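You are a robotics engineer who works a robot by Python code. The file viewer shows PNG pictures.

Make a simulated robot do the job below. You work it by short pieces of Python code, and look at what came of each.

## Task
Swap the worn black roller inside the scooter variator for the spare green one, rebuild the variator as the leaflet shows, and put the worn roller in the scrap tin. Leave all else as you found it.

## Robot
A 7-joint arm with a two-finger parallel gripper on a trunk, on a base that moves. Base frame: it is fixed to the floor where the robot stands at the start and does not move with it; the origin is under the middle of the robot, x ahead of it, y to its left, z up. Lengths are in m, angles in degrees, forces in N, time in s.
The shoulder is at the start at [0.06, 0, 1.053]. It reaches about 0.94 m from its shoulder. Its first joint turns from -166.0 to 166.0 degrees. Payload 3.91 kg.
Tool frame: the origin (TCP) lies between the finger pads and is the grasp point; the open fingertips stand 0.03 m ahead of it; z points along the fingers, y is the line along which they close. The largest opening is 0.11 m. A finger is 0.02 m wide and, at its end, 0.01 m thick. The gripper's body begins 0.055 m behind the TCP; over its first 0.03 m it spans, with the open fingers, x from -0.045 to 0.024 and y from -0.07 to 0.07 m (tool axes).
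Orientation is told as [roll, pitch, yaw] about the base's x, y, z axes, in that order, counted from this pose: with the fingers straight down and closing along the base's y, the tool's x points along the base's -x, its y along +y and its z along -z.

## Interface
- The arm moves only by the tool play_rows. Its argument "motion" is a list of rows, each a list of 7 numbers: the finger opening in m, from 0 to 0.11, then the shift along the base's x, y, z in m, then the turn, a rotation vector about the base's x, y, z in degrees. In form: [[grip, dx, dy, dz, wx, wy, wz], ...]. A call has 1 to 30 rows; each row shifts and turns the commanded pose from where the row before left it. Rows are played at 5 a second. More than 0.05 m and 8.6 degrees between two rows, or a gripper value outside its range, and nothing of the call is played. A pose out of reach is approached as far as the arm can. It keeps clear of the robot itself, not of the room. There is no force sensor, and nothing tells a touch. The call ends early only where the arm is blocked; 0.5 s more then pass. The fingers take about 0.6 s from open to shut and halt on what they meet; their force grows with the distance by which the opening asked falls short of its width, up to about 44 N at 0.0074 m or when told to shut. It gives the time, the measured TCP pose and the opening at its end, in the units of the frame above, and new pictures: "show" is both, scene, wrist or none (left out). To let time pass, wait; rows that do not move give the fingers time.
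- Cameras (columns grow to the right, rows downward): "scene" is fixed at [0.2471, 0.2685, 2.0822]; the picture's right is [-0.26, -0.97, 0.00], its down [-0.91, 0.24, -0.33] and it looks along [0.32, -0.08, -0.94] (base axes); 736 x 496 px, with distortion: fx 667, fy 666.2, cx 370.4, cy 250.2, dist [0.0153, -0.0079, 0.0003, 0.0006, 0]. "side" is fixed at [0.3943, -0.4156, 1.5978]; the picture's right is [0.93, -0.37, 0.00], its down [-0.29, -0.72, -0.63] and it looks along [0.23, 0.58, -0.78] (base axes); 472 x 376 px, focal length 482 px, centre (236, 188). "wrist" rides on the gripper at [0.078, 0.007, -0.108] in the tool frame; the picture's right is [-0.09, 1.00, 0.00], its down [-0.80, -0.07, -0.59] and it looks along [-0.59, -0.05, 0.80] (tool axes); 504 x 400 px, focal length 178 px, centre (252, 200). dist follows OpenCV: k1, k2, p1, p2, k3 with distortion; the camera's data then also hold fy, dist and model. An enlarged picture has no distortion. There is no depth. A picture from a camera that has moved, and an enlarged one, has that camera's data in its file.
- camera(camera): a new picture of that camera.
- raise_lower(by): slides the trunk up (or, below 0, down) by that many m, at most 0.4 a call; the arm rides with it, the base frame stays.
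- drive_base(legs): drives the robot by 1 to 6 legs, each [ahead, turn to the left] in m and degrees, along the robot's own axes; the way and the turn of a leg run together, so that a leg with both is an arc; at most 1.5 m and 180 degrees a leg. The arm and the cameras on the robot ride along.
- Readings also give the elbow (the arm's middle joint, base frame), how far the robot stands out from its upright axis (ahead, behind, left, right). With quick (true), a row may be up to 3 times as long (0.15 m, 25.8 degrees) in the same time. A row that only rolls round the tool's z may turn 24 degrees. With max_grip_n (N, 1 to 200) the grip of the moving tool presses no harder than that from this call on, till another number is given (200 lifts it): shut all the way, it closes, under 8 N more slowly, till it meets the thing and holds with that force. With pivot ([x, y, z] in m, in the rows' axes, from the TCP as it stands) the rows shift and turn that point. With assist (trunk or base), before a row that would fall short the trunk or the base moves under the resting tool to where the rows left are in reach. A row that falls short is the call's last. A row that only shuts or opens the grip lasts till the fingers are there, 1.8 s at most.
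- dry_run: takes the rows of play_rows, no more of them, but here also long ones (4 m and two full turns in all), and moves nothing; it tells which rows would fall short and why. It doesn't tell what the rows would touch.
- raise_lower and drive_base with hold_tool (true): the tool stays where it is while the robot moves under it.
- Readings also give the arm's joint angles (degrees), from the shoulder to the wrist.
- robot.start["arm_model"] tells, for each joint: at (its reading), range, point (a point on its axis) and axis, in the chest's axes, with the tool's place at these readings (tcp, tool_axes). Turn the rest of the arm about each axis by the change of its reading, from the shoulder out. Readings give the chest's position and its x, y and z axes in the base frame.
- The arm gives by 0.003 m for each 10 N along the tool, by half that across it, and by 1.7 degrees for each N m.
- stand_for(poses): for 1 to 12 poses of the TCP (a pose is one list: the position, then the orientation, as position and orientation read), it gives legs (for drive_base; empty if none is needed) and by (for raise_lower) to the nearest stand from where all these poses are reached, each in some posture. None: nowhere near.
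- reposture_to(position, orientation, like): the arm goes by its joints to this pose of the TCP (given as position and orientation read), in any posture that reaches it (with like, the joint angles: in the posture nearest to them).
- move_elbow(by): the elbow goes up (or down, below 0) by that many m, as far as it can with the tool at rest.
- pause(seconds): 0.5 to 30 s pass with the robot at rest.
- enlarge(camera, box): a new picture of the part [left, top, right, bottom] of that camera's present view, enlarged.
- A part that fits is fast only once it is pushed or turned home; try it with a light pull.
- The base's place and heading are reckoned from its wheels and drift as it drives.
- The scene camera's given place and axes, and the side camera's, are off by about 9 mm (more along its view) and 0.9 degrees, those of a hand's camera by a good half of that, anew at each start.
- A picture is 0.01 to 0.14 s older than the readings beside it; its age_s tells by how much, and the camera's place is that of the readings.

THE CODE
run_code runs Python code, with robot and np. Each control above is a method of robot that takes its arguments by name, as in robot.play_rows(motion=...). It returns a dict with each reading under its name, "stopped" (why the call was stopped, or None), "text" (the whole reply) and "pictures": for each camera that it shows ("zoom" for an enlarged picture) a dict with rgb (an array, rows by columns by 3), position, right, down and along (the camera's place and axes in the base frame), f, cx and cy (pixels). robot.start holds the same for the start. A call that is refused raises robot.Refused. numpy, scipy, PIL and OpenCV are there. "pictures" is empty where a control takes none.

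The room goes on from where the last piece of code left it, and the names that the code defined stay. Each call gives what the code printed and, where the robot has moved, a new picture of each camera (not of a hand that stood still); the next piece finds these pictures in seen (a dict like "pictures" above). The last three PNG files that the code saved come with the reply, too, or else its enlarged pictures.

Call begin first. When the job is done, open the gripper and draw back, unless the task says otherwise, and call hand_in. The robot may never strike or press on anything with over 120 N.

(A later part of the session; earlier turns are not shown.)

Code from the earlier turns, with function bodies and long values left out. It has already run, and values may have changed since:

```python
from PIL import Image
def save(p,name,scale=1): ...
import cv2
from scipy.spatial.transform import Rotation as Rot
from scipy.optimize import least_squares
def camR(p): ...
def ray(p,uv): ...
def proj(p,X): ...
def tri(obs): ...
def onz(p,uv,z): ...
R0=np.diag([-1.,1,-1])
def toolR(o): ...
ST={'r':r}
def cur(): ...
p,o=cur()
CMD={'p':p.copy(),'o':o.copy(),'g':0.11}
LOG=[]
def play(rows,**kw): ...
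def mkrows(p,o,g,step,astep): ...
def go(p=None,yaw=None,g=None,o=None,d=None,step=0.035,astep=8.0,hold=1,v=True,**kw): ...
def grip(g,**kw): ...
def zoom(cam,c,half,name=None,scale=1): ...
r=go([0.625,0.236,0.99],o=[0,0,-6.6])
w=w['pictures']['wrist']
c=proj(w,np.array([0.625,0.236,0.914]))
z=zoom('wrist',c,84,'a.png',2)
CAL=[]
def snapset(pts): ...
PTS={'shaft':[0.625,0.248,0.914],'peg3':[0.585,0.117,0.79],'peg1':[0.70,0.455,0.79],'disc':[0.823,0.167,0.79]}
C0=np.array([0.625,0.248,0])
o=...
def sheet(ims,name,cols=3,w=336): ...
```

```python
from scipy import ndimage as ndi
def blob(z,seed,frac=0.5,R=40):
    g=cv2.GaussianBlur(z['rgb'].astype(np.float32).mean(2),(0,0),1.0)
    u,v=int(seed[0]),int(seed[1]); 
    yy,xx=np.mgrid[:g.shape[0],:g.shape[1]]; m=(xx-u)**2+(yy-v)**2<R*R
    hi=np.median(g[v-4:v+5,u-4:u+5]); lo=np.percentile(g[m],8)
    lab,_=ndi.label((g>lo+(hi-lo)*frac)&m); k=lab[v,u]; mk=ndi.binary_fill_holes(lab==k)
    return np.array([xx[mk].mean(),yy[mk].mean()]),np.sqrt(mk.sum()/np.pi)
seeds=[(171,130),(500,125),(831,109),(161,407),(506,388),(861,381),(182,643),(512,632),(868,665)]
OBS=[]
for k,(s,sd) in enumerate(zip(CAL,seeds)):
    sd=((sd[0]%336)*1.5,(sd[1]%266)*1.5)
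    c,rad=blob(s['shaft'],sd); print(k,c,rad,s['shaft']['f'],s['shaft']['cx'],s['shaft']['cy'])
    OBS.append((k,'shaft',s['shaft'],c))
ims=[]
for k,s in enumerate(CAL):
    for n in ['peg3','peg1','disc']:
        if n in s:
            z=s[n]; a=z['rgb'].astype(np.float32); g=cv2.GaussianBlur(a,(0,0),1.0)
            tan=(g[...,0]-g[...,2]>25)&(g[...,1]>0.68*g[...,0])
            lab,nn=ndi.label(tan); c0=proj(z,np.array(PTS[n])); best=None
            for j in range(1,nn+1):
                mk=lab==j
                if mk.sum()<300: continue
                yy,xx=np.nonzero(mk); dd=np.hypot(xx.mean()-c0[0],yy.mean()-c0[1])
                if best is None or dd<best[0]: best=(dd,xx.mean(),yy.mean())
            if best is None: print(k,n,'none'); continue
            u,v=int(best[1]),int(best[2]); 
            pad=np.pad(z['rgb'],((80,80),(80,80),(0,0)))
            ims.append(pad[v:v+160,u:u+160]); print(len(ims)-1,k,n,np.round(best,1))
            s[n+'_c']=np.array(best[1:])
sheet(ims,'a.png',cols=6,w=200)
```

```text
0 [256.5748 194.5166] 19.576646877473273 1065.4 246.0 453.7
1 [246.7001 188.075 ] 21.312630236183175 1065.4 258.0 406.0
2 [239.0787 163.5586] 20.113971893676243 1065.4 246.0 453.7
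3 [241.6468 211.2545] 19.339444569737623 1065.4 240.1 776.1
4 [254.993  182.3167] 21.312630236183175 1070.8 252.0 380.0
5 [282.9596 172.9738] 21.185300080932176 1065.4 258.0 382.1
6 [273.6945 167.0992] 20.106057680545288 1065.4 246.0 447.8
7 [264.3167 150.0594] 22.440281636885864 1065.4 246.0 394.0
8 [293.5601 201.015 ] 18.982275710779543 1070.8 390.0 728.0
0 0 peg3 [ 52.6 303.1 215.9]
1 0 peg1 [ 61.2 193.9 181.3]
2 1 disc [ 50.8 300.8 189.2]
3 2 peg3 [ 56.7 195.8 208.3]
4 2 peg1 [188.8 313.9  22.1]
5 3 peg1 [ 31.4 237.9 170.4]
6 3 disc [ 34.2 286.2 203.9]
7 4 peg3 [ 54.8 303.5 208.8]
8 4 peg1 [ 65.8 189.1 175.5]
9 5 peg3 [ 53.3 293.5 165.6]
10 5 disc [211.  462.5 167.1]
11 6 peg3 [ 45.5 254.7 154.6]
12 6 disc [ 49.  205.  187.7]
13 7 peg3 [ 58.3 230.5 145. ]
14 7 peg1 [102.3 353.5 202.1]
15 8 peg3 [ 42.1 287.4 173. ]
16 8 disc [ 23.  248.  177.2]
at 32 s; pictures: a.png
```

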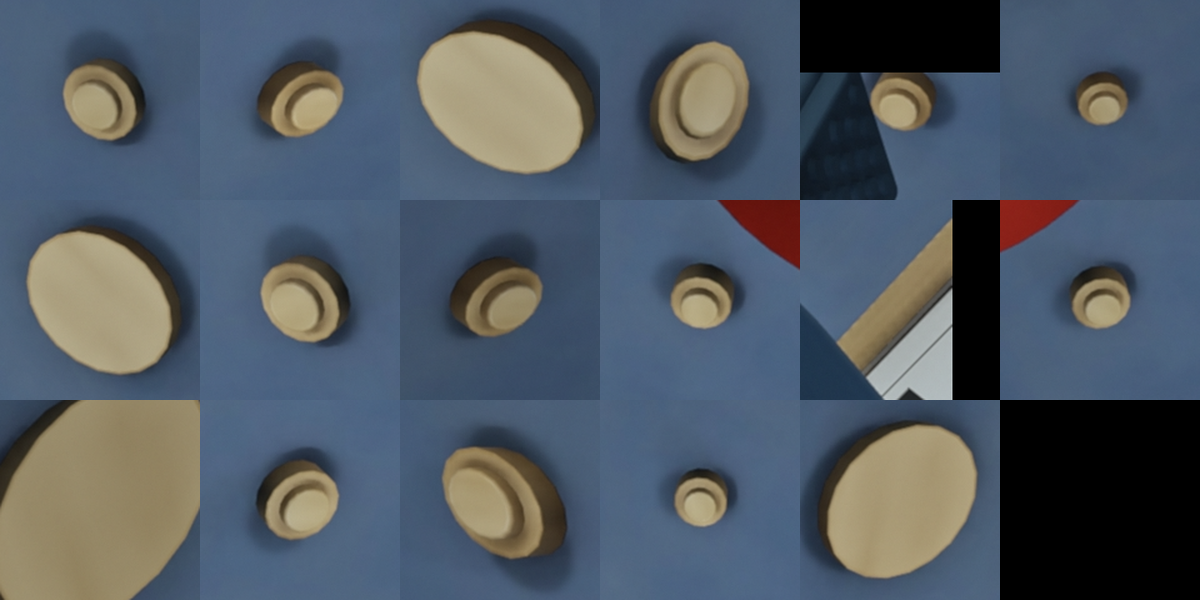

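```python
man=[(0,'peg3',94,105),(0,'peg1',114,107),(1,'disc',101,101),(2,'peg3',106,99),(3,'peg1',103,109),(3,'disc',98,103),(4,'peg3',94,105),(4,'peg1',111,106),(5,'peg3',102,108),(6,'peg3',101,109),(7,'peg3',107,110),(7,'peg1',80,102),(8,'peg3',100,107),(8,'disc',102,101)]
for k,n,u,v in man:
    c=CAL[k][n+'_c'].astype(int)-80+np.array([u,v])*0.8
    OBS.append((k,n,CAL[k][n],c))
OBS=[(k,n,z,c+0.5) if n=='shaft' else (k,n,z,c) for k,n,z,c in OBS]
# nominal mount
Ts=[];Rs=[]
for s in CAL:
    w=s['full']; Rt=toolR(w['meas'][1]); Ts.append(Rt.T@(w['position']-w['meas'][0])); Rs.append(Rt.T@camR(w))
Tn=np.mean(Ts,0); Rn=Rot.from_matrix(Rs).mean().as_matrix(); print(Tn,np.std(Ts,0),Rn)
names=['shaft','peg3','peg1','disc']
def wcam(z,T,R,pose=None):
    p,o=z['cmd'] if pose is None else pose; Rt=toolR(o); Rc=Rt@R
    return dict(rgb=z.get('rgb'),position=p+Rt@T,right=Rc[:,0],down=Rc[:,1],along=Rc[:,2],f=z['f'],cx=z['cx'],cy=z['cy'])
def res(x,mode):
    T=Tn+x[:3]; R=Rn@Rot.from_rotvec(x[3:6]).as_matrix(); out=[]
    for k,n,z,c in OBS:
        X=x[6+3*names.index(n):][:3]; cm=wcam(z,T,R,z[mode]); 
        o,d=ray(cm,c); e=(X-o)-d*((X-o)@d); out+=list(e*1000)
    out+=list(x[:3]/0.004*0.3)+list(x[3:6]/0.009*0.3)
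    return np.array(out)
x0=np.concatenate([np.zeros(6)]+[PTS[n] for n in names])
for mode in ['meas','cmd']:
    s=least_squares(res,x0,args=(mode,)); print(mode,s.x[:3]*1000,np.degrees(s.x[3:6]),s.x[6:].reshape(-1,3),np.sqrt(np.mean(s.fun**2)))
    print(np.round(np.linalg.norm(s.fun[:-6].reshape(-1,3),axis=1),2))
XS=s.x
F110=robot.enlarge(camera='wrist',box=[150,130,360,250])['pictures']['zoom']; save(F110,'a.png',2)
grip(0.03)
F30=zoom('wrist',(252,195),50,'b.png',2)
grip(0.0)
F0=zoom('wrist',(252,195),50,'c.png',2)
```

```text
[ 0.0779  0.0072 -0.1081] [0.001  0.0006 0.0007] [[-0.0877 -0.8013 -0.5918]
 [ 0.9961 -0.0705 -0.0521]
 [ 0.     -0.5941  0.8044]]
meas [ 8.1273 -1.7823 -3.637 ] [-0.5875  0.3377 -0.3603] [[0.6286 0.2465 0.893 ]
 [0.5923 0.1123 0.7635]
 [0.7018 0.4591 0.7637]
 [0.8375 0.1683 0.757 ]] 0.4394151475401557
[0.41 0.56 0.69 0.72 0.85 0.9  0.84 0.73 0.72 0.5  0.14 0.55 0.63 0.99 0.42 1.06 0.61 1.67 0.99 0.41 0.57 1.04 0.32]
cmd [2.5231 0.0998 0.    ] [ 0.0443 -0.8799  1.1221] [[0.6287 0.2462 0.8972]
 [0.5892 0.1175 0.7691]
 [0.7075 0.4508 0.7672]
 [0.83   0.1617 0.7602]] 0.48514522222397033
[1.21 0.3  0.27 0.58 0.93 0.63 0.64 0.47 0.77 1.45 1.24 0.13 0.33 0.47 0.31 1.43 1.45 0.95 0.82 1.53 0.26 0.5  0.19]
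grip 0.03 -> 0.0303 err mm [ 0.4  0.4 -0.8] None
grip 0.0 -> 0.0003 err mm [ 0.4  0.4 -0.9] None
at 34 s; pictures: scene, wrist, side, a.png, b.png, c.png
```

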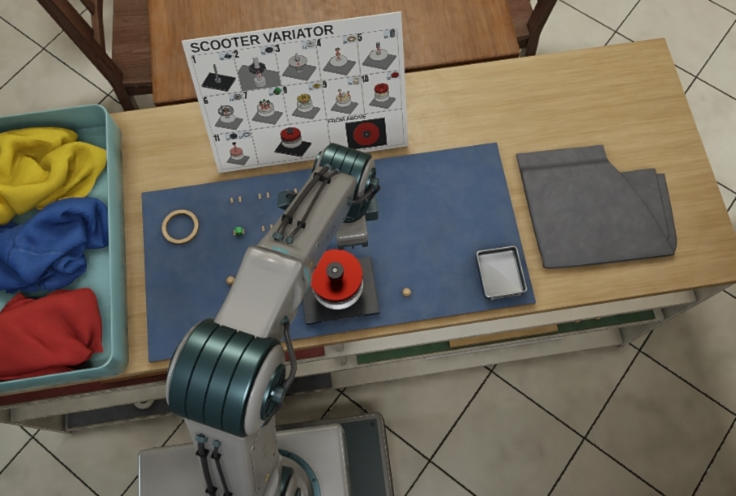

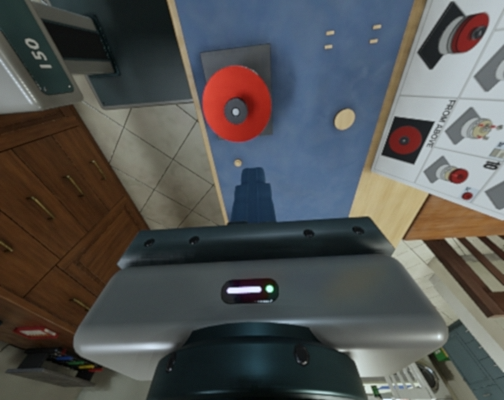

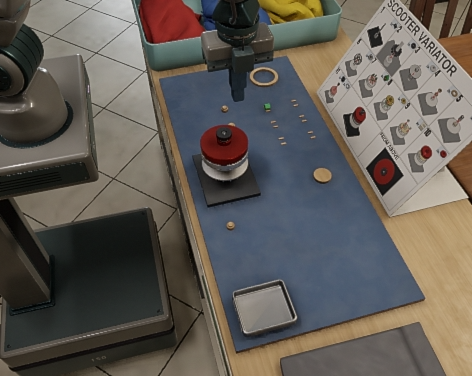

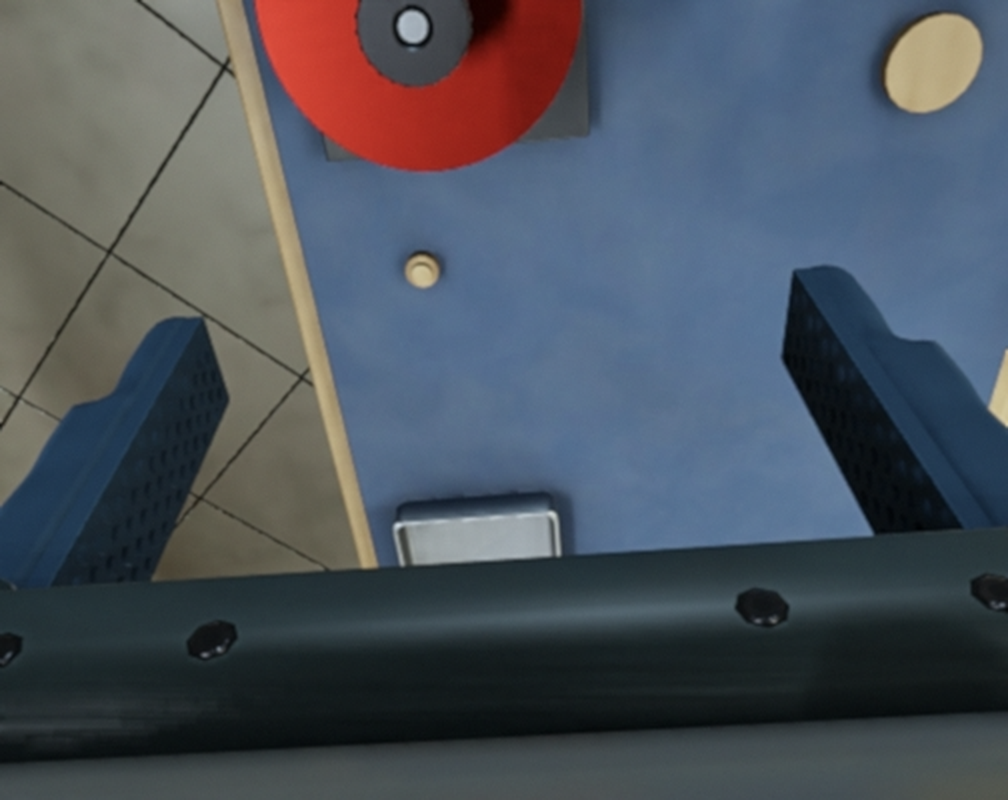

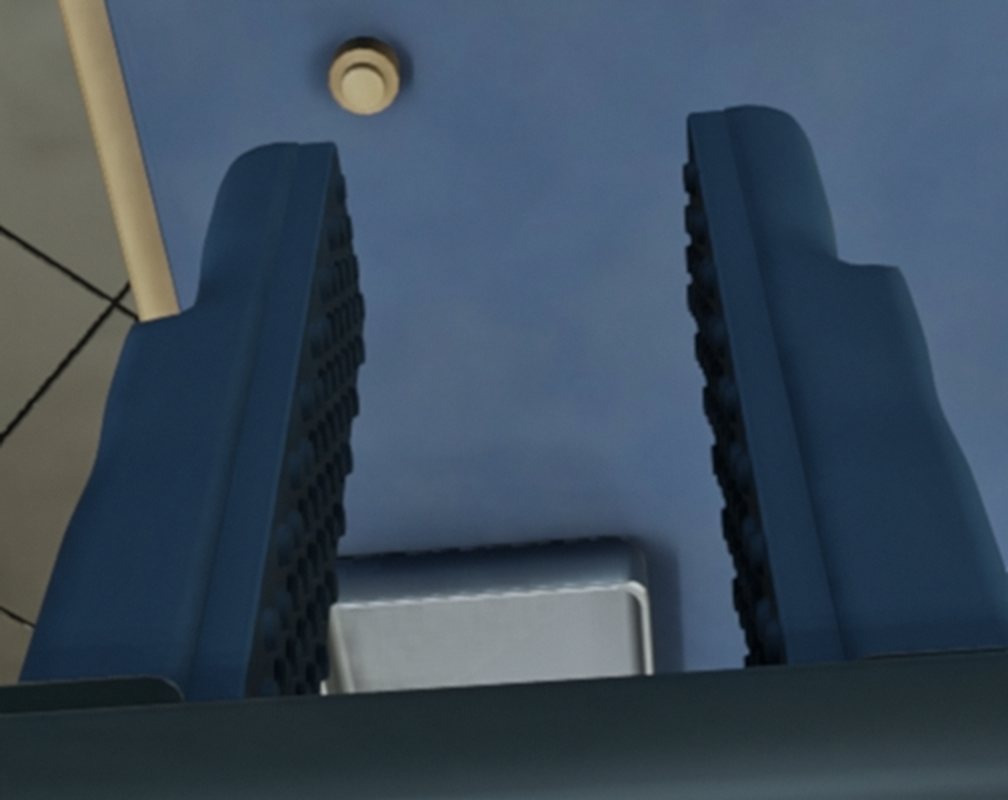

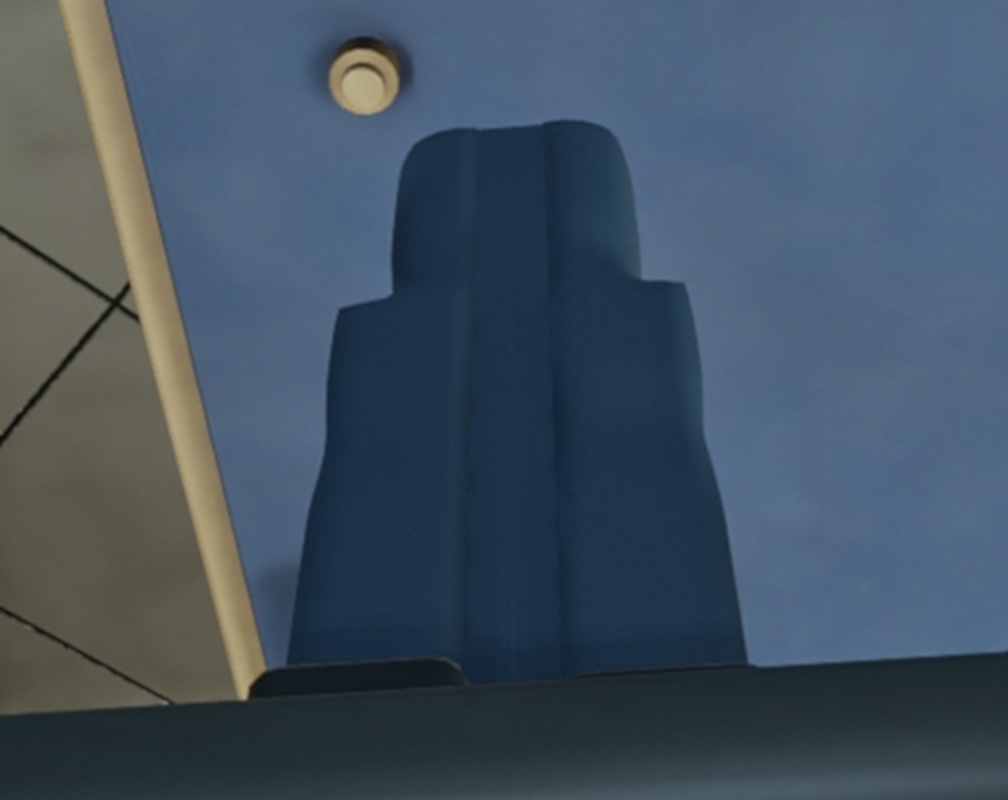

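```python
grip(0.11)
PTS={'shaft':[0.6287,0.2462,0.898],'peg3':[0.590,0.116,0.768],'peg1':[0.706,0.453,0.767],'disc':[0.832,0.163,0.762]}
def check(p,o):
    rows=mkrows(np.array(p,float),np.array(o,float),CMD['g'],0.1,20)
    return robot.dry_run(motion=rows)['text']
for p,o in [([0.635,0.275,0.98],[0,-35,-96]),([0.628,0.246,0.99],[0,25,-96]),([0.61,0.25,0.97],[0,-35,-6.6]),([0.625,0.225,0.96],[0,-40,70])]:
    t=check(p,o); print(t)
    if 'every row' in t:
        go(p,o=o,hold=2); s=snapset(PTS); print(list(s))
sheet([s['shaft'] for s in CAL[9:]],'a.png',cols=2,w=504)
save(CAL[-1]['shaft'],'b.png',2)
```

```text
grip 0.11 -> 0.11 err mm [ 0.5  0.5 -0.1] None
every row is in reach
cmd [0.635 0.275 0.98 ] [  0. -35. -96.] err mm [ 1.2  0.8 -0.1] [0.  0.3 0.1] open 0.11 j7 124.7
['full', 'shaft', 'peg3', 'disc']
every row is in reach
cmd [0.628 0.246 0.99 ] [  0.  25. -96.] err mm [ 0.3 -0.2 -0.1] [-0.2  0.2 -0.1] open 0.11 j7 43.9
['full', 'shaft', 'peg1', 'disc']
every row is in reach
cmd [0.61 0.25 0.97] [  0.  -35.   -6.6] err mm [-0.6 -1.5  1.1] [ 0.   0.2 -0.3] open 0.11 j7 -68.6
['full', 'shaft', 'peg3', 'peg1', 'disc']
every row is in reach
cmd [0.625 0.225 0.96 ] [  0. -40.  70.] err mm [-2.1  1.6  1.5] [0.3 0.1 0. ] open 0.11 j7 -108.2
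['full', 'shaft', 'peg1', 'disc']
at 45 s; pictures: scene, wrist, side, a.png, b.png
```

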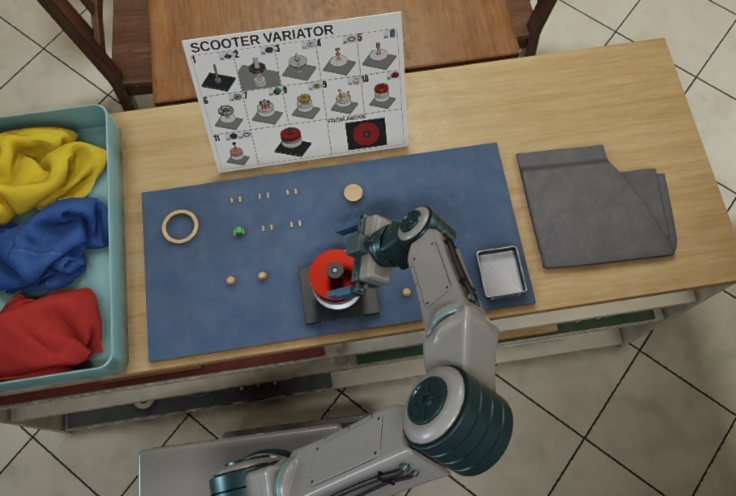

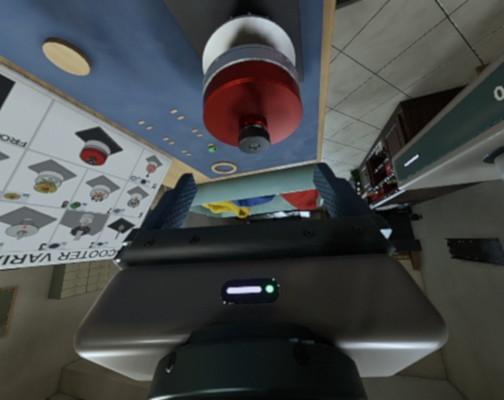

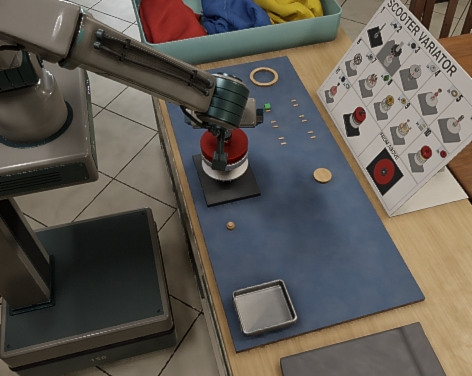

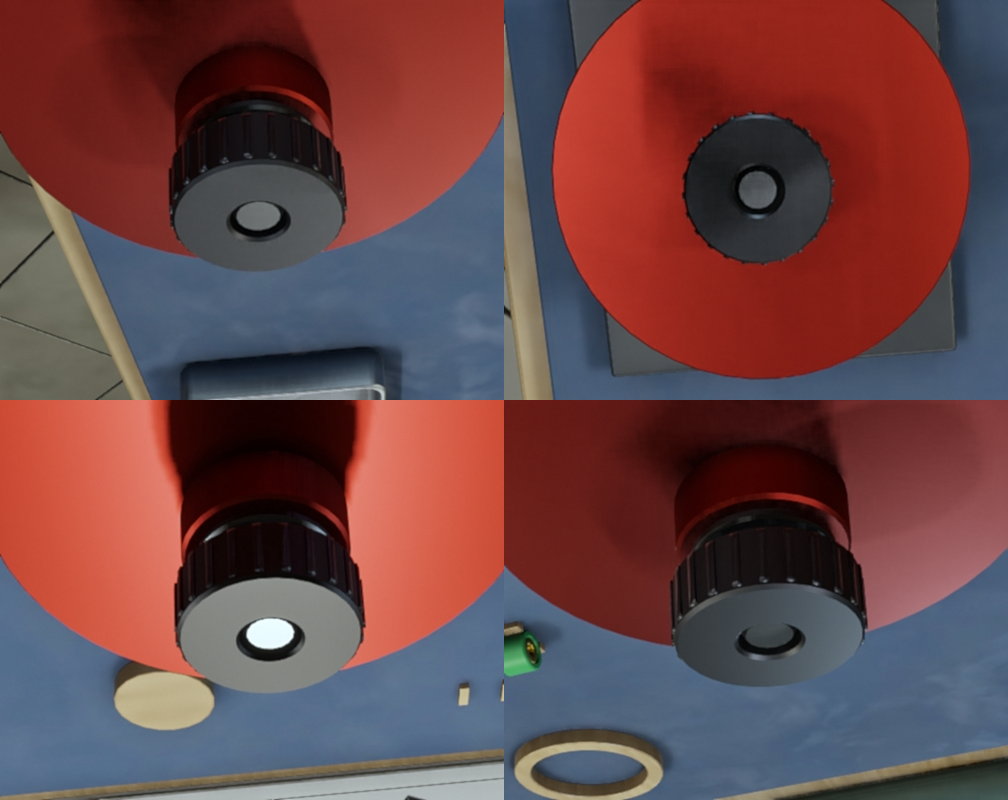

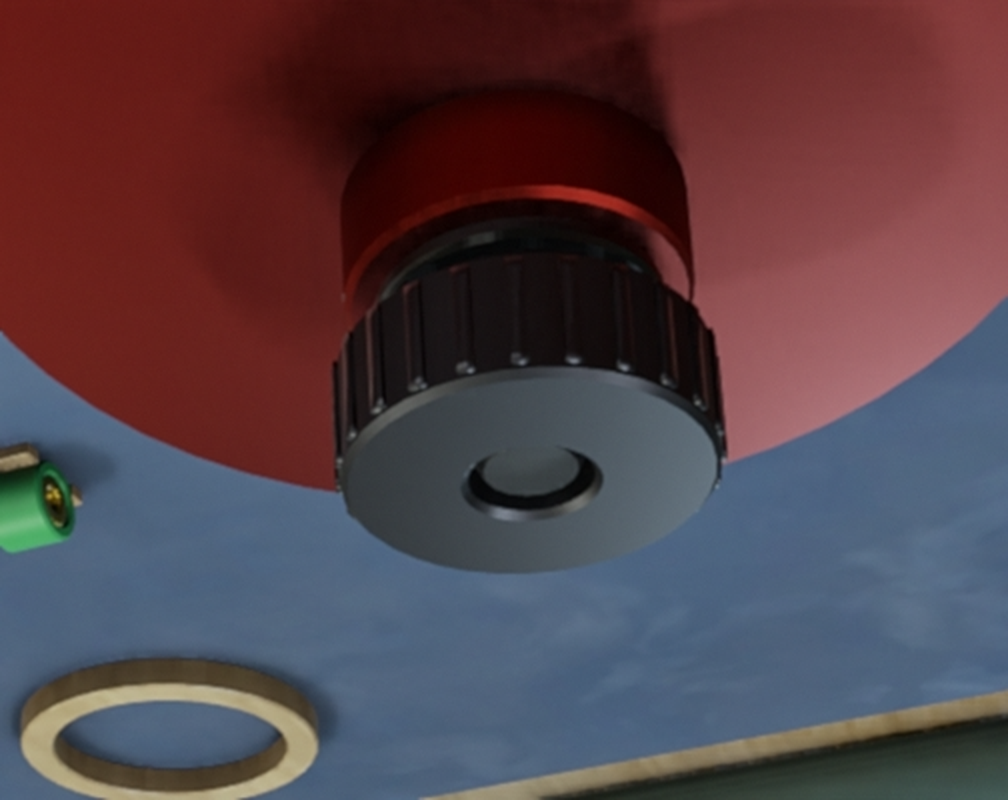

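```python
print(ST['r']['elbow'],ST['r']['joint angles'])
r=go([0.6287,0.2462,0.99],o=[0,0,20]); print(r['elbow'],r['joint angles'])
for k,sd in zip([9,10,11],[(259,215),(254,188),(270,233)]):
    c,rad=blob(CAL[k]['shaft'],sd,R=26 if k!=10 else 25); print(c,rad); OBS.append((k,'shaft',CAL[k]['shaft'],c+0.5))
OBS.append((12,'shaft',CAL[12]['shaft'],np.array([265.7,234.7])))
ims=[];keys=[]
for k in range(9,13):
    s=CAL[k]
    for n in ['peg3','peg1','disc']:
        if n in s:
            z=s[n]; T=Tn+XS[:3]; R=Rn@Rot.from_rotvec(XS[3:6]).as_matrix()
            c0=proj(wcam(z,T,R),XS[6+3*names.index(n):][:3]); u,v=int(c0[0]),int(c0[1])
            pad=np.pad(z['rgb'],((80,80),(80,80),(0,0))); ims.append(pad[v:v+160,u:u+160]); s[n+'_c']=np.array([u,v]); print(len(ims)-1,k,n)
sheet(ims,'a.png',cols=4,w=320)
```

```text
[0.2945, 0.1631, 1.313] [84.8, 43.7, 58.9, 113.7, 2.0, 53.7, -108.2]
cmd [0.6287 0.2462 0.99  ] [ 0.  0. 20.] err mm [-1.5 -0.2 -0.4] [-0.2 -0.2  0. ] open 0.11 j7 -36.0
[0.3607, 0.3338, 1.4114] [51.1, 16.6, 33.9, 120.1, -12.8, 46.5, -36.0]
[258.3796 209.6637] 21.513311565429245
[253.4279 189.6521] 18.91508160359296
[269.615  228.8085] 21.880083839428522
0 9 peg3
1 9 disc
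2 10 peg1
3 10 disc
4 11 peg3
5 11 peg1
6 11 disc
7 12 peg1
8 12 disc
at 48 s; pictures: scene, wrist, side, a.png
```

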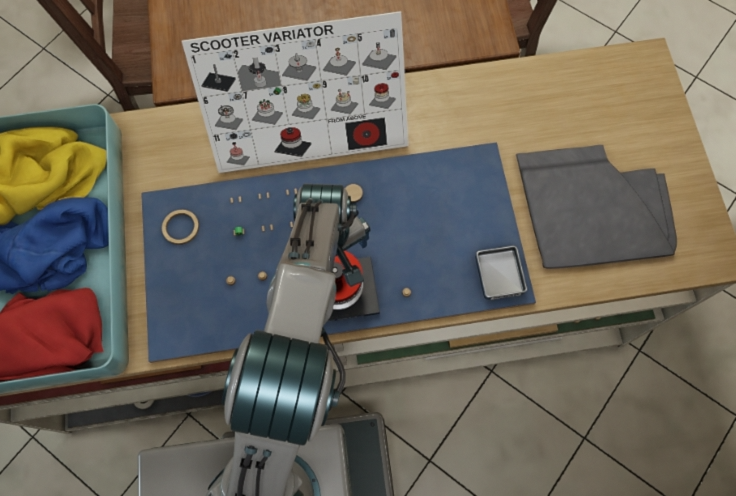

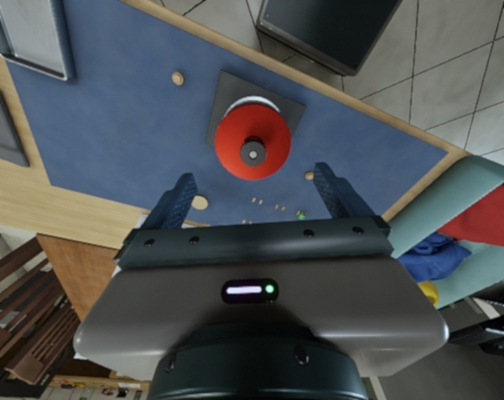

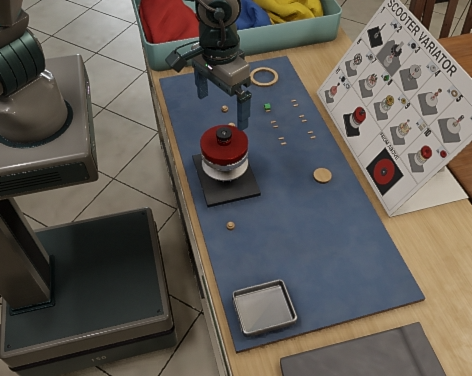

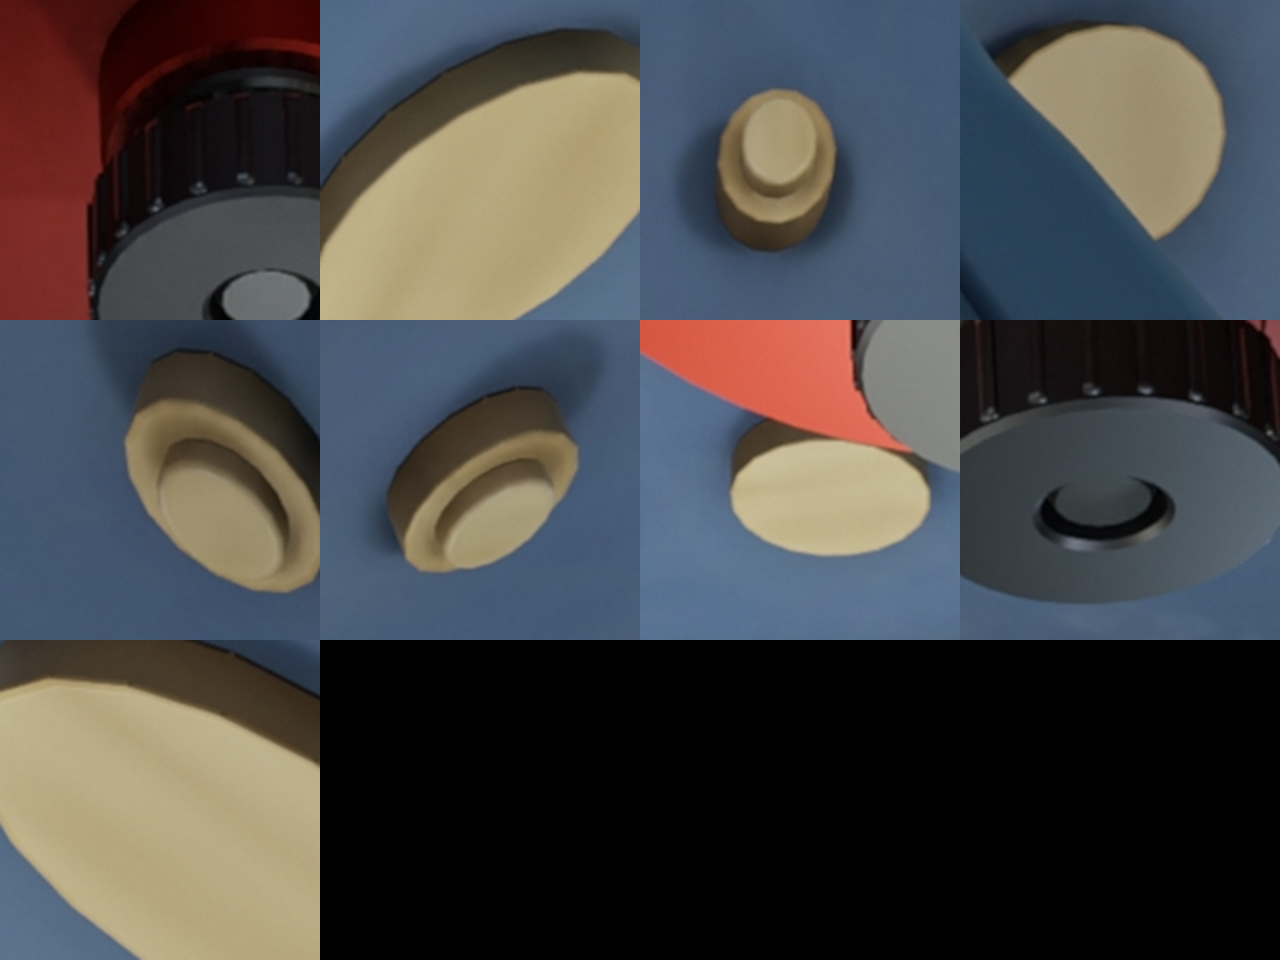

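```python
OBS=[o for o in OBS if o[0]<9]
for k,c in zip([9,10,11,12],[(259.3,215.3),(253.9,189),(270.2,233.5),(265.7,234.7)]): OBS.append((k,'shaft',CAL[k]['shaft'],np.array(c)))
for k,n,u,v in [(10,'peg1',139,142),(11,'peg3',219,195),(11,'peg1',178,201),(11,'disc',190,176)]:
    OBS.append((k,n,CAL[k][n],CAL[k][n+'_c']-80+np.array([u,v])*0.5))
FO=[(F110,(203,318),0.11,1,-1),(F110,(229,399),0.11,-1,-1),(F110,(794,271),0.11,1,1),(F110,(782,357),0.11,-1,1),(F30,(333,142),0.03,1,-1),(F30,(689,114),0.03,1,1),(F0,(512,127),0.0,1,0)]
NV=len(CAL)
def vpose(k,x):
    p,o=CAL[k]['full']['cmd']; e=x[21+6*k:27+6*k]; return p+e[:3]/1000,o+e[3:]
def res2(x,wf=1,sc=0.6,so=0.15,ret=False):
    T=Tn+x[:3]/1000; R=Rn@Rot.from_rotvec(x[3:6],degrees=True).as_matrix(); out=[];fo=[]
    for k,n,z,c in OBS:
        X=x[6+3*names.index(n):][:3]; out+=list((proj(wcam(z,T,R,vpose(k,x)),X)-c)/1.0)
    for z,c,op,sx,sy in FO:
        cm=dict(position=T,right=R[:,0],down=R[:,1],along=R[:,2],f=z['f'],cx=z['cx'],cy=z['cy'])
        X=np.array([sx*x[18]/1000,sy*(op/2+x[19]/1000),x[20]/1000]); fo+=list((proj(cm,X)-np.array(c)/2)/1.0*wf)
    pr=list(x[:3]/4)+list(x[3:6]/0.5)+[(x[18]-10)/1,(x[19]-0.3)/0.5,(x[20]-30)/1]
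    for k in range(NV):
        p,o=vpose(k,x); e=x[21+6*k:27+6*k]; mp,mo=CAL[k]['full']['meas']
        pr+=list(e[:3]/sc)+list(e[3:]/so)+list((p-mp)*1000/0.9)+list(((o-mo+180)%360-180)/0.18)
    if ret: return np.array(out),np.array(fo)
    return np.array(out+fo+pr)
x0=np.concatenate([np.zeros(6),XS[6:],[10,0.3,30],np.zeros(6*NV)])
for wf in [0,1]:
    s=least_squares(res2,x0,args=(wf,),x_scale='jac'); x=s.x
    cov=np.linalg.inv(s.jac.T@s.jac); sd=np.sqrt(np.diag(cov))
    print('wf',wf,'T',x[:3],'R',x[3:6],'fing',x[18:21],'cost',s.cost,len(s.fun)); print(x[6:18].reshape(-1,3)); print('sd',sd[:9])
    a,b=res2(x,1,ret=True); print(np.round(a,1),np.round(b,1))
print(np.round(x[21:].reshape(-1,6),2))
XB=x.copy(); TC=Tn+x[:3]/1000; RC=Rn@Rot.from_rotvec(x[3:6],degrees=True).as_matrix()
```

```text
wf 0 T [ 3.1276 -1.1947 -6.4602] R [-0.029  -0.1008  0.0295] fing [10.   0.3 30. ] cost 49.54945669349154 241
[[0.6288 0.2463 0.9029]
 [0.592  0.1159 0.7738]
 [0.7023 0.4525 0.7741]
 [0.8315 0.1675 0.768 ]]
sd [0.7361 0.3457 1.2145 0.0916 0.1231 0.1457 0.0002 0.0002 0.0007]
[-0.8 -0.1 -0.4 -0.1 -0.1  0.1  0.2  0.4 -0.1 -0.3  0.6 -0.2 -0.1  0.2  0.6  0.  -1.  -0.5 -0.   0.3  0.3  0.4  0.1  0.4 -0.1 -0.2 -0.1 -1.   0.4
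  0.3 -0.1 -0.3  0.4  0.4 -1.2  0.5  0.4 -0.5 -1.2  0.1  0.4 -0.2  0.9 -0.1  0.2  0.4  0.2 -0.   0.2  0.1  0.6  0.5  0.1 -0.3 -0.2 -0.  -0.2  0.1
  0.3 -0.1 -0.7 -0.3] [-1.2 -0.5  0.1  3.   0.9 -1.1  0.6  3.2  3.4 -0.2 -3.2 -0.1 -0.9  0.4]
wf 1 T [ 3.8726 -1.2059 -7.9624] R [-0.0631 -0.0664 -0.0068] fing [ 9.4385  1.0161 30.8553] cost 53.9462792741042 241
[[0.6288 0.2463 0.9028]
 [0.5918 0.1149 0.773 ]
 [0.7027 0.4542 0.7731]
 [0.8326 0.1672 0.7676]]
sd [0.4755 0.2611 0.8579 0.0855 0.0962 0.1061 0.0002 0.0002 0.0005]
[-0.8 -0.1 -0.4 -0.2 -0.1  0.1  0.2  0.6 -0.1 -0.4  0.6 -0.2 -0.1  0.2  0.6  0.  -0.9 -0.3 -0.1  0.3  0.3  0.4  0.2  0.4 -0.1 -0.2 -0.  -0.9  0.3
  0.2 -0.  -0.3  0.3  0.4 -1.2  0.4  0.4 -0.5 -1.3  0.   0.4 -0.2  0.8 -0.   0.2  0.4  0.2  0.   0.1 -0.   0.5  0.5  0.1 -0.3 -0.2 -0.1 -0.2  0.2
  0.3 -0.  -0.7 -0.3] [-0.6 -0.6 -0.3  0.   0.4 -0.9  0.6  0.2  1.1  0.1 -0.4 -0.1 -0.6  0.6]
[[-0.27 -1.46  0.29 -0.02 -0.12 -0.01]
 [ 0.45 -0.25 -0.15  0.01 -0.04  0.19]
 [ 0.17  0.12 -0.15  0.06  0.13  0.19]
 [ 0.16  1.36 -0.48  0.03  0.08  0.11]
 [-1.03 -0.    0.18  0.14  0.19 -0.07]
 [ 0.09  0.2   0.17 -0.21  0.   -0.04]
 [ 0.17  0.45 -0.4   0.01  0.05  0.01]
 [-0.67  0.01 -1.12 -0.22 -0.01 -0.12]
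 [-0.18  0.44 -0.09  0.14 -0.    0.19]
 [ 0.61  0.19 -0.01  0.02  0.12  0.05]
 [ 0.09  0.07 -0.01 -0.11  0.11 -0.01]
 [ 0.03 -0.14  1.01 -0.03  0.13 -0.13]
 [-0.91  0.37  0.11  0.13  0.06  0.  ]]
at 48 s; pictures: none, as the robot has not moved
```

```python
AX=XB[6:8].copy(); P3=XB[9:12].copy(); P1=XB[12:15].copy(); DISC=XB[15:18].copy()
def calcam(k,n): return wcam(CAL[k][n],TC,RC,vpose(k,XB))
def sil(cm,uv,ax):
    o,d=ray(cm,uv); n=np.array([-d[1],d[0]]); n/=np.linalg.norm(n); return abs((ax[:2]-o[:2])@n)
def zat(cm,uv,ax,r,near=True):
    o,d=ray(cm,uv); q=o[:2]-ax[:2]; a=d[:2]@d[:2]; b=2*q@d[:2]; c=q@q-r*r; D=np.sqrt(b*b-4*a*c)
    t=(-b-D)/(2*a) if near else (-b+D)/(2*a); return o[2]+t*d[2]
cm=calcam(12,'shaft'); h=lambda u,v:(u/2,v/2)
print('nut R (ribs)',sil(cm,h(333,400),AX),sil(cm,h(727,430),AX),'boss R',sil(cm,h(342,230),AX),sil(cm,h(690,230),AX))
print('nut top',zat(cm,h(535,377),AX,0.0155),zat(cm,h(520,573),AX,0.0155,False),'nut bottom',zat(cm,h(530,252),AX,0.016))
print('boss bottom',zat(cm,h(520,90),AX,0.0155),'boss top',zat(cm,h(520,196),AX,0.015))
for rr in [0.012,0.013]: print('washer',rr,zat(cm,h(520,217),AX,rr),zat(cm,h(520,233),AX,rr))
print('hole R',sil(cm,h(463,485),AX),sil(cm,h(603,478),AX),'shaft tip R',sil(cm,h(483,470),AX),sil(cm,h(580,467),AX))
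cm=calcam(10,'shaft')
print('cover R',np.linalg.norm(onz(cm,(552-504,170),0.878)[:2]-AX),np.linalg.norm(onz(cm,(970-504,170),0.878)[:2]-AX))
cm=calcam(11,'peg1'); o0=CAL[11]['peg1_c']-80; h=lambda u,v:o0+np.array([u-320,v-320])*0.5
print('peg top R',np.linalg.norm(onz(cm,h(553,485),P1[2])[:2]-P1[:2]),np.linalg.norm(onz(cm,h(447,562),P1[2])[:2]-P1[:2]))
print('peg base R',sil(cm,h(570,425),P1),sil(cm,h(394,530),P1))
print('peg shoulder z',zat(cm,h(470,450),P1,0.0095),'mat z',zat(cm,h(455,410),P1,0.0095))
def circ(c,z,r,n=72):
    t=np.linspace(0,2*np.pi,n+1); return np.stack([c[0]+r*np.cos(t),c[1]+r*np.sin(t),np.full_like(t,z)],1)
def overlay(cm,curves,name=None,scale=2,col=(255,255,0)):
    im=cv2.resize(cm['rgb'],None,fx=scale,fy=scale,interpolation=cv2.INTER_CUBIC).copy()
    for c in curves:
        cc=col
        if isinstance(c,tuple): c,cc=c
        p=proj(cm,np.atleast_2d(c))*scale-0.5
        if len(p)==1: cv2.drawMarker(im,tuple(int(round(x)) for x in p[0]),cc,cv2.MARKER_CROSS,12,1)
        else: cv2.polylines(im,[np.round(p*16).astype(np.int32)],False,cc,1,cv2.LINE_AA,4)
    if name: Image.fromarray(im).save(name)
    return im
```

```text
nut R (ribs) 0.016113067236004756 0.016222945051454035 boss R 0.014727624039899712 0.014684448623221496
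nut top 0.904357981169255 0.9039740957173821 nut bottom 0.8939487645183174
boss bottom 0.8790954647777827 boss top 0.8882394529660916
washer 0.012 0.8878718686724486 0.8893124422712634
washer 0.013 0.8886146903613152 0.8900452582754494
hole R 0.005738730022704495 0.005808132594253574 shaft tip R 0.004015608633165611 0.003990216467697789
cover R 0.049405772105416954 0.049226904328825385
peg top R 0.005358943889524744 0.005621989316761547
peg base R 0.00862829049422462 0.008713806260460796
peg shoulder z 0.7695694103186421 mat z 0.7629789949864756
at 48 s; pictures: none, as the robot has not moved
```

```python
REF_side=zoom('side',(226,170),50); REF_scene=zoom('scene',(338,288),62)
def wz(X,half=42,name=None,scale=2,pose=None):
    "zoom of wrist camera on world point X, with calibrated mount"
    full=dict(f=178.5,cx=252,cy=200,cmd=(CMD['p'],CMD['o']))
    c=proj(wcam(full,TC,RC),np.array(X,float)); z=zoom('wrist',c,half,name,scale)
    cm=wcam(z,TC,RC,pose); cm['cmd']=z['cmd']; cm['meas']=z['meas']; return cm
go([*AX,0.98],yaw=-170,g=0.055)
go([*AX,0.945]); go([*AX,0.9235],step=0.01,hold=2)
cm=wz([*AX,0.9029]); c0=proj(cm,np.array([*AX,0.9029])); c,rad=blob(cm,c0,R=35); print(c0,c,rad,(onz(cm,c+0.5,0.9029)[:2]-AX)*1000)
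overlay(cm,[circ(AX,0.904,0.0155),circ(AX,0.9029,0.004)],'a.png')
zoom('side',(226,135),40,'b.png',2);
```

```text
cmd [0.6288 0.2463 0.98  ] [   0.    0. -170.] err mm [-1.1  0.1  0.5] [-0.4  0.  -0.3] open 0.0551 j7 141.3
cmd [0.6288 0.2463 0.945 ] [   0.    0. -170.] err mm [-1.8  0.1 -0.3] [-0.3 -0.1  0.1] open 0.0551 j7 140.5
cmd [0.6288 0.2463 0.9235] [   0.    0. -170.] err mm [-1.3 -0.3 -0.1] [-0.3 -0.1  0.1] open 0.0551 j7 140.3
[249.7304 200.8688] [242.4639 193.9217] 21.807222885057676 [1.018  1.1009]
at 55 s; pictures: scene, wrist, side, a.png, b.png
```

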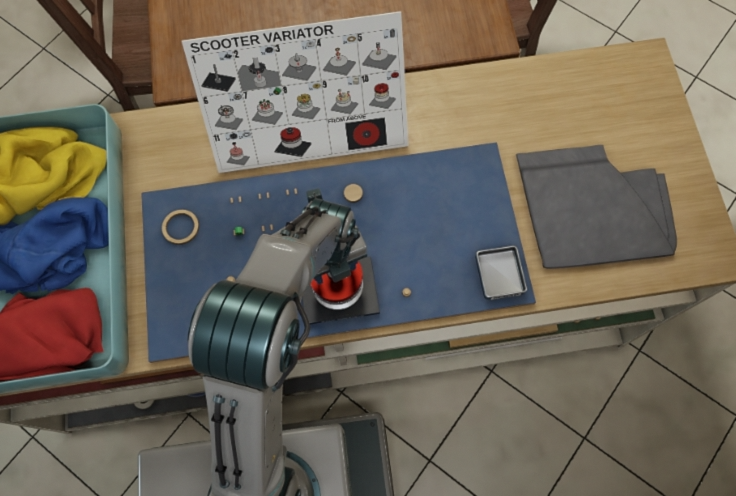

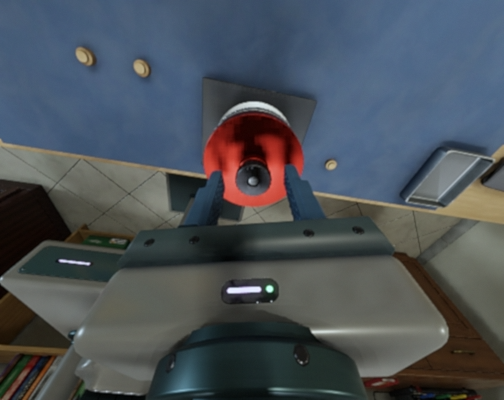

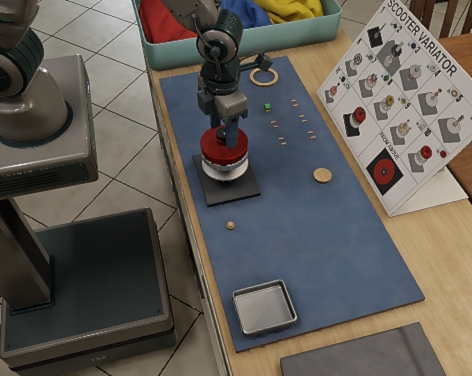

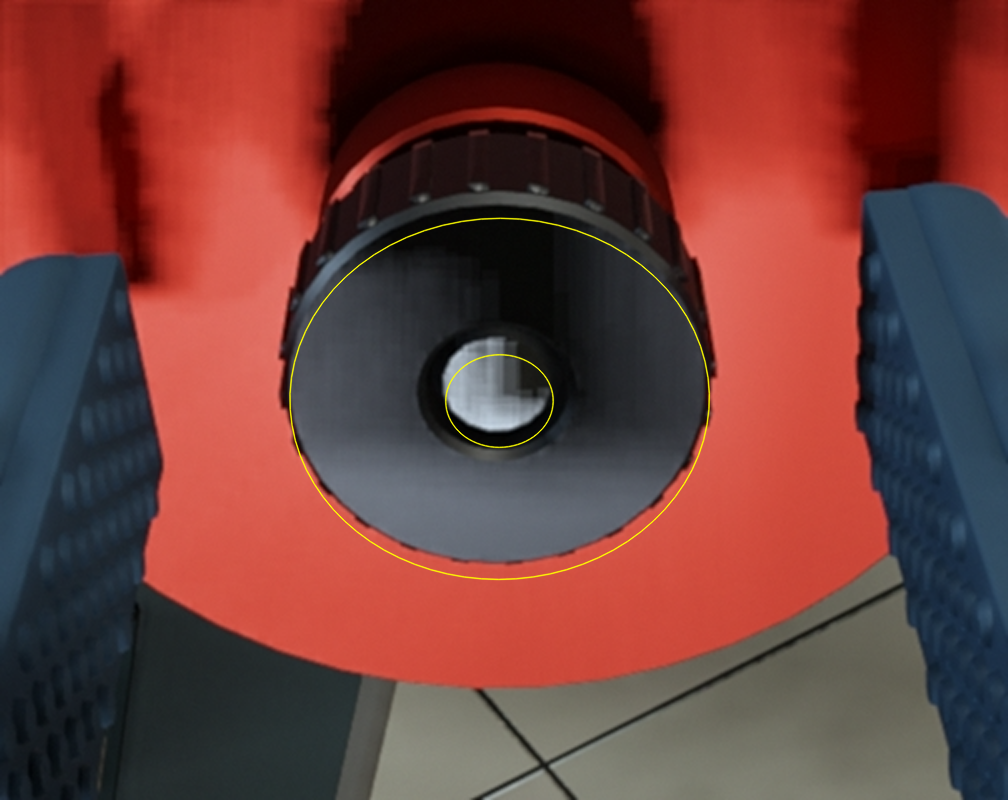

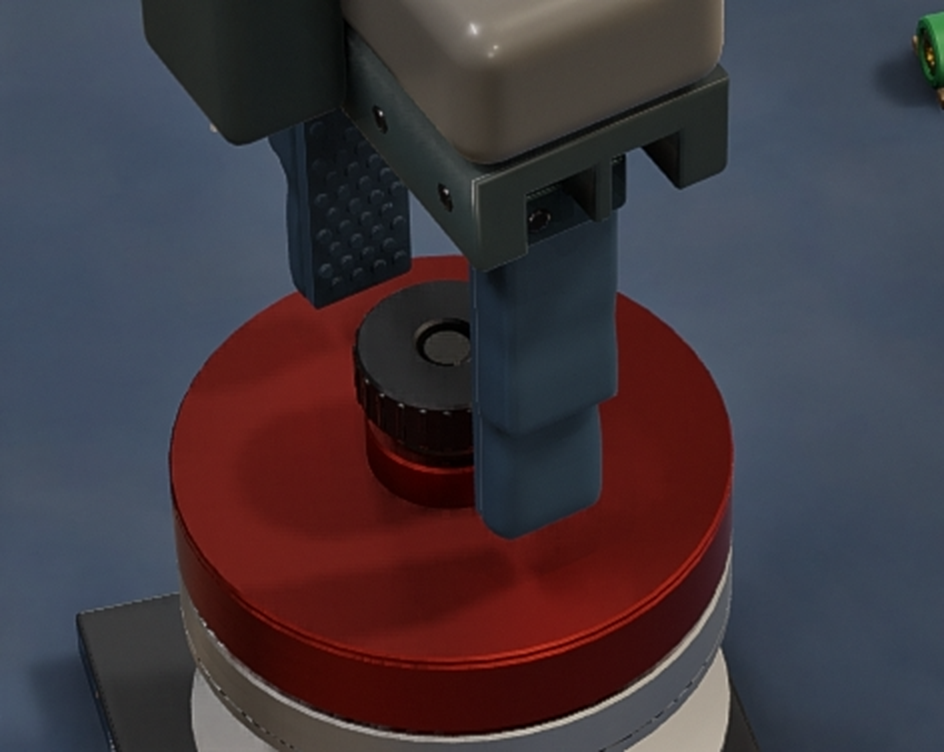

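```python
go(d=[0.0008,0.0002,0],hold=2)
grip(0.0)
r=go(yaw=-80,d=[0,0,0.0004],astep=6,hold=2)
cm=wz([*AX,0.9029]); overlay(cm,[circ(AX,0.904,0.0155),circ(AX,0.9029,0.004)],'a.png')
z=zoom('side',(226,170),50); sheet([REF_side,z],'b.png',cols=2,w=600)
```

```text
cmd [0.6296 0.2465 0.9235] [   0.    0. -170.] err mm [-0.5  0.6  0.1] [-0.3 -0.1  0.1] open 0.0551 j7 140.4
grip 0.0 -> 0.0299 err mm [-0.5  0.5  0.1] None
cmd [0.6296 0.2465 0.9239] [  0.   0. -80.] err mm [-0.5  1.   0. ] [-0.2 -0.1  0.1] open 0.0286 j7 64.8
at 60 s; pictures: scene, wrist, side, a.png, b.png
```

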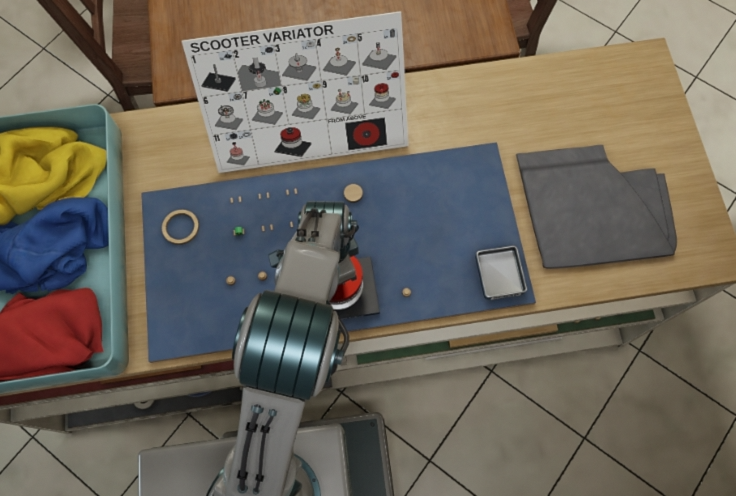

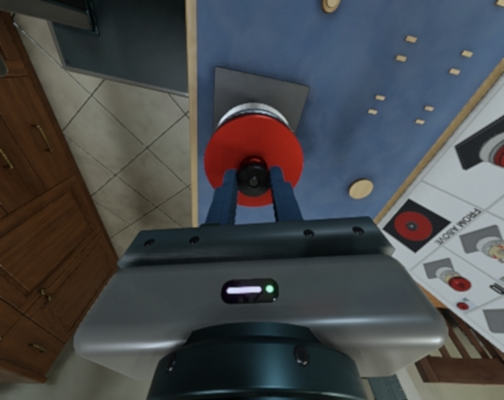

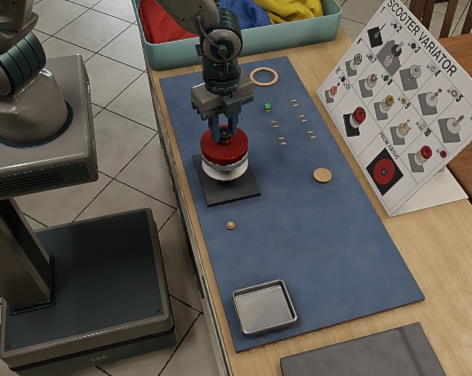

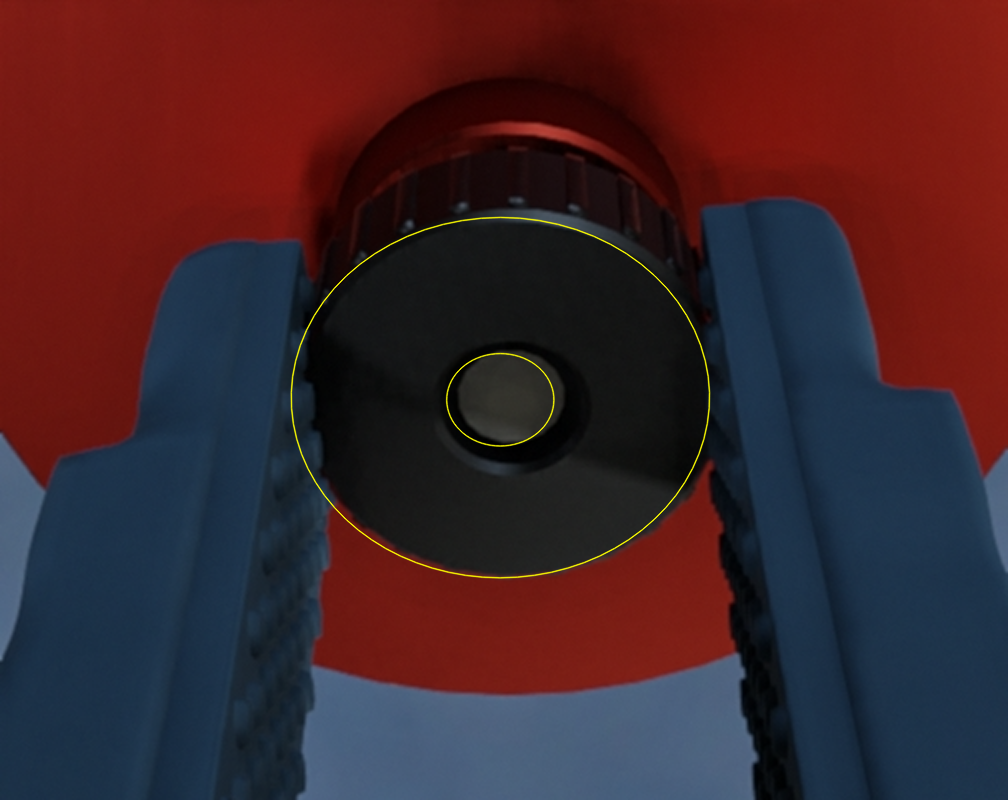

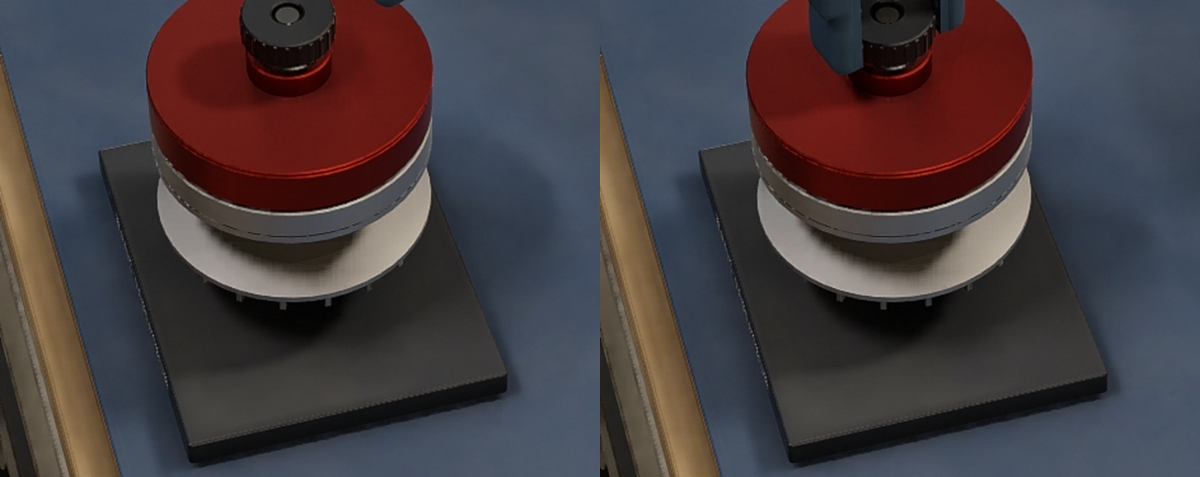

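```python
TURN=90
r=go(yaw=100,d=[-0.0004,-0.0004,0.001],astep=7,hold=2); TURN+=180
cm=wz([*AX,0.9029]); overlay(cm,[circ(AX,0.904,0.0155),circ(AX,0.9029,0.004)],'a.png')
grip(0.055)
go([0.6296,0.2463,0.9245],yaw=-80,hold=2)
z=zoom('side',(226,137),25,'b.png',2); SIDE_N=[z]
cm=wz([*AX,0.9029]); overlay(cm,[circ(AX,0.904,0.0155),circ(AX,0.9029,0.004)],'c.png');
```

```text
cmd [0.6292 0.2461 0.9249] [  0.   0. 100.] err mm [-1.1  0.4 -0.3] [0.2 0.2 0. ] open 0.0286 j7 -85.4
grip 0.055 -> 0.0546 err mm [-0.4  2.2 -2.1] None
cmd [0.6296 0.2463 0.9245] [  0.   0. -80.] err mm [-0.3  2.3 -1.6] [ 0.  -0.1 -0.4] open 0.0546 j7 64.8
at 72 s; pictures: scene, wrist, side, a.png, b.png, c.png
```

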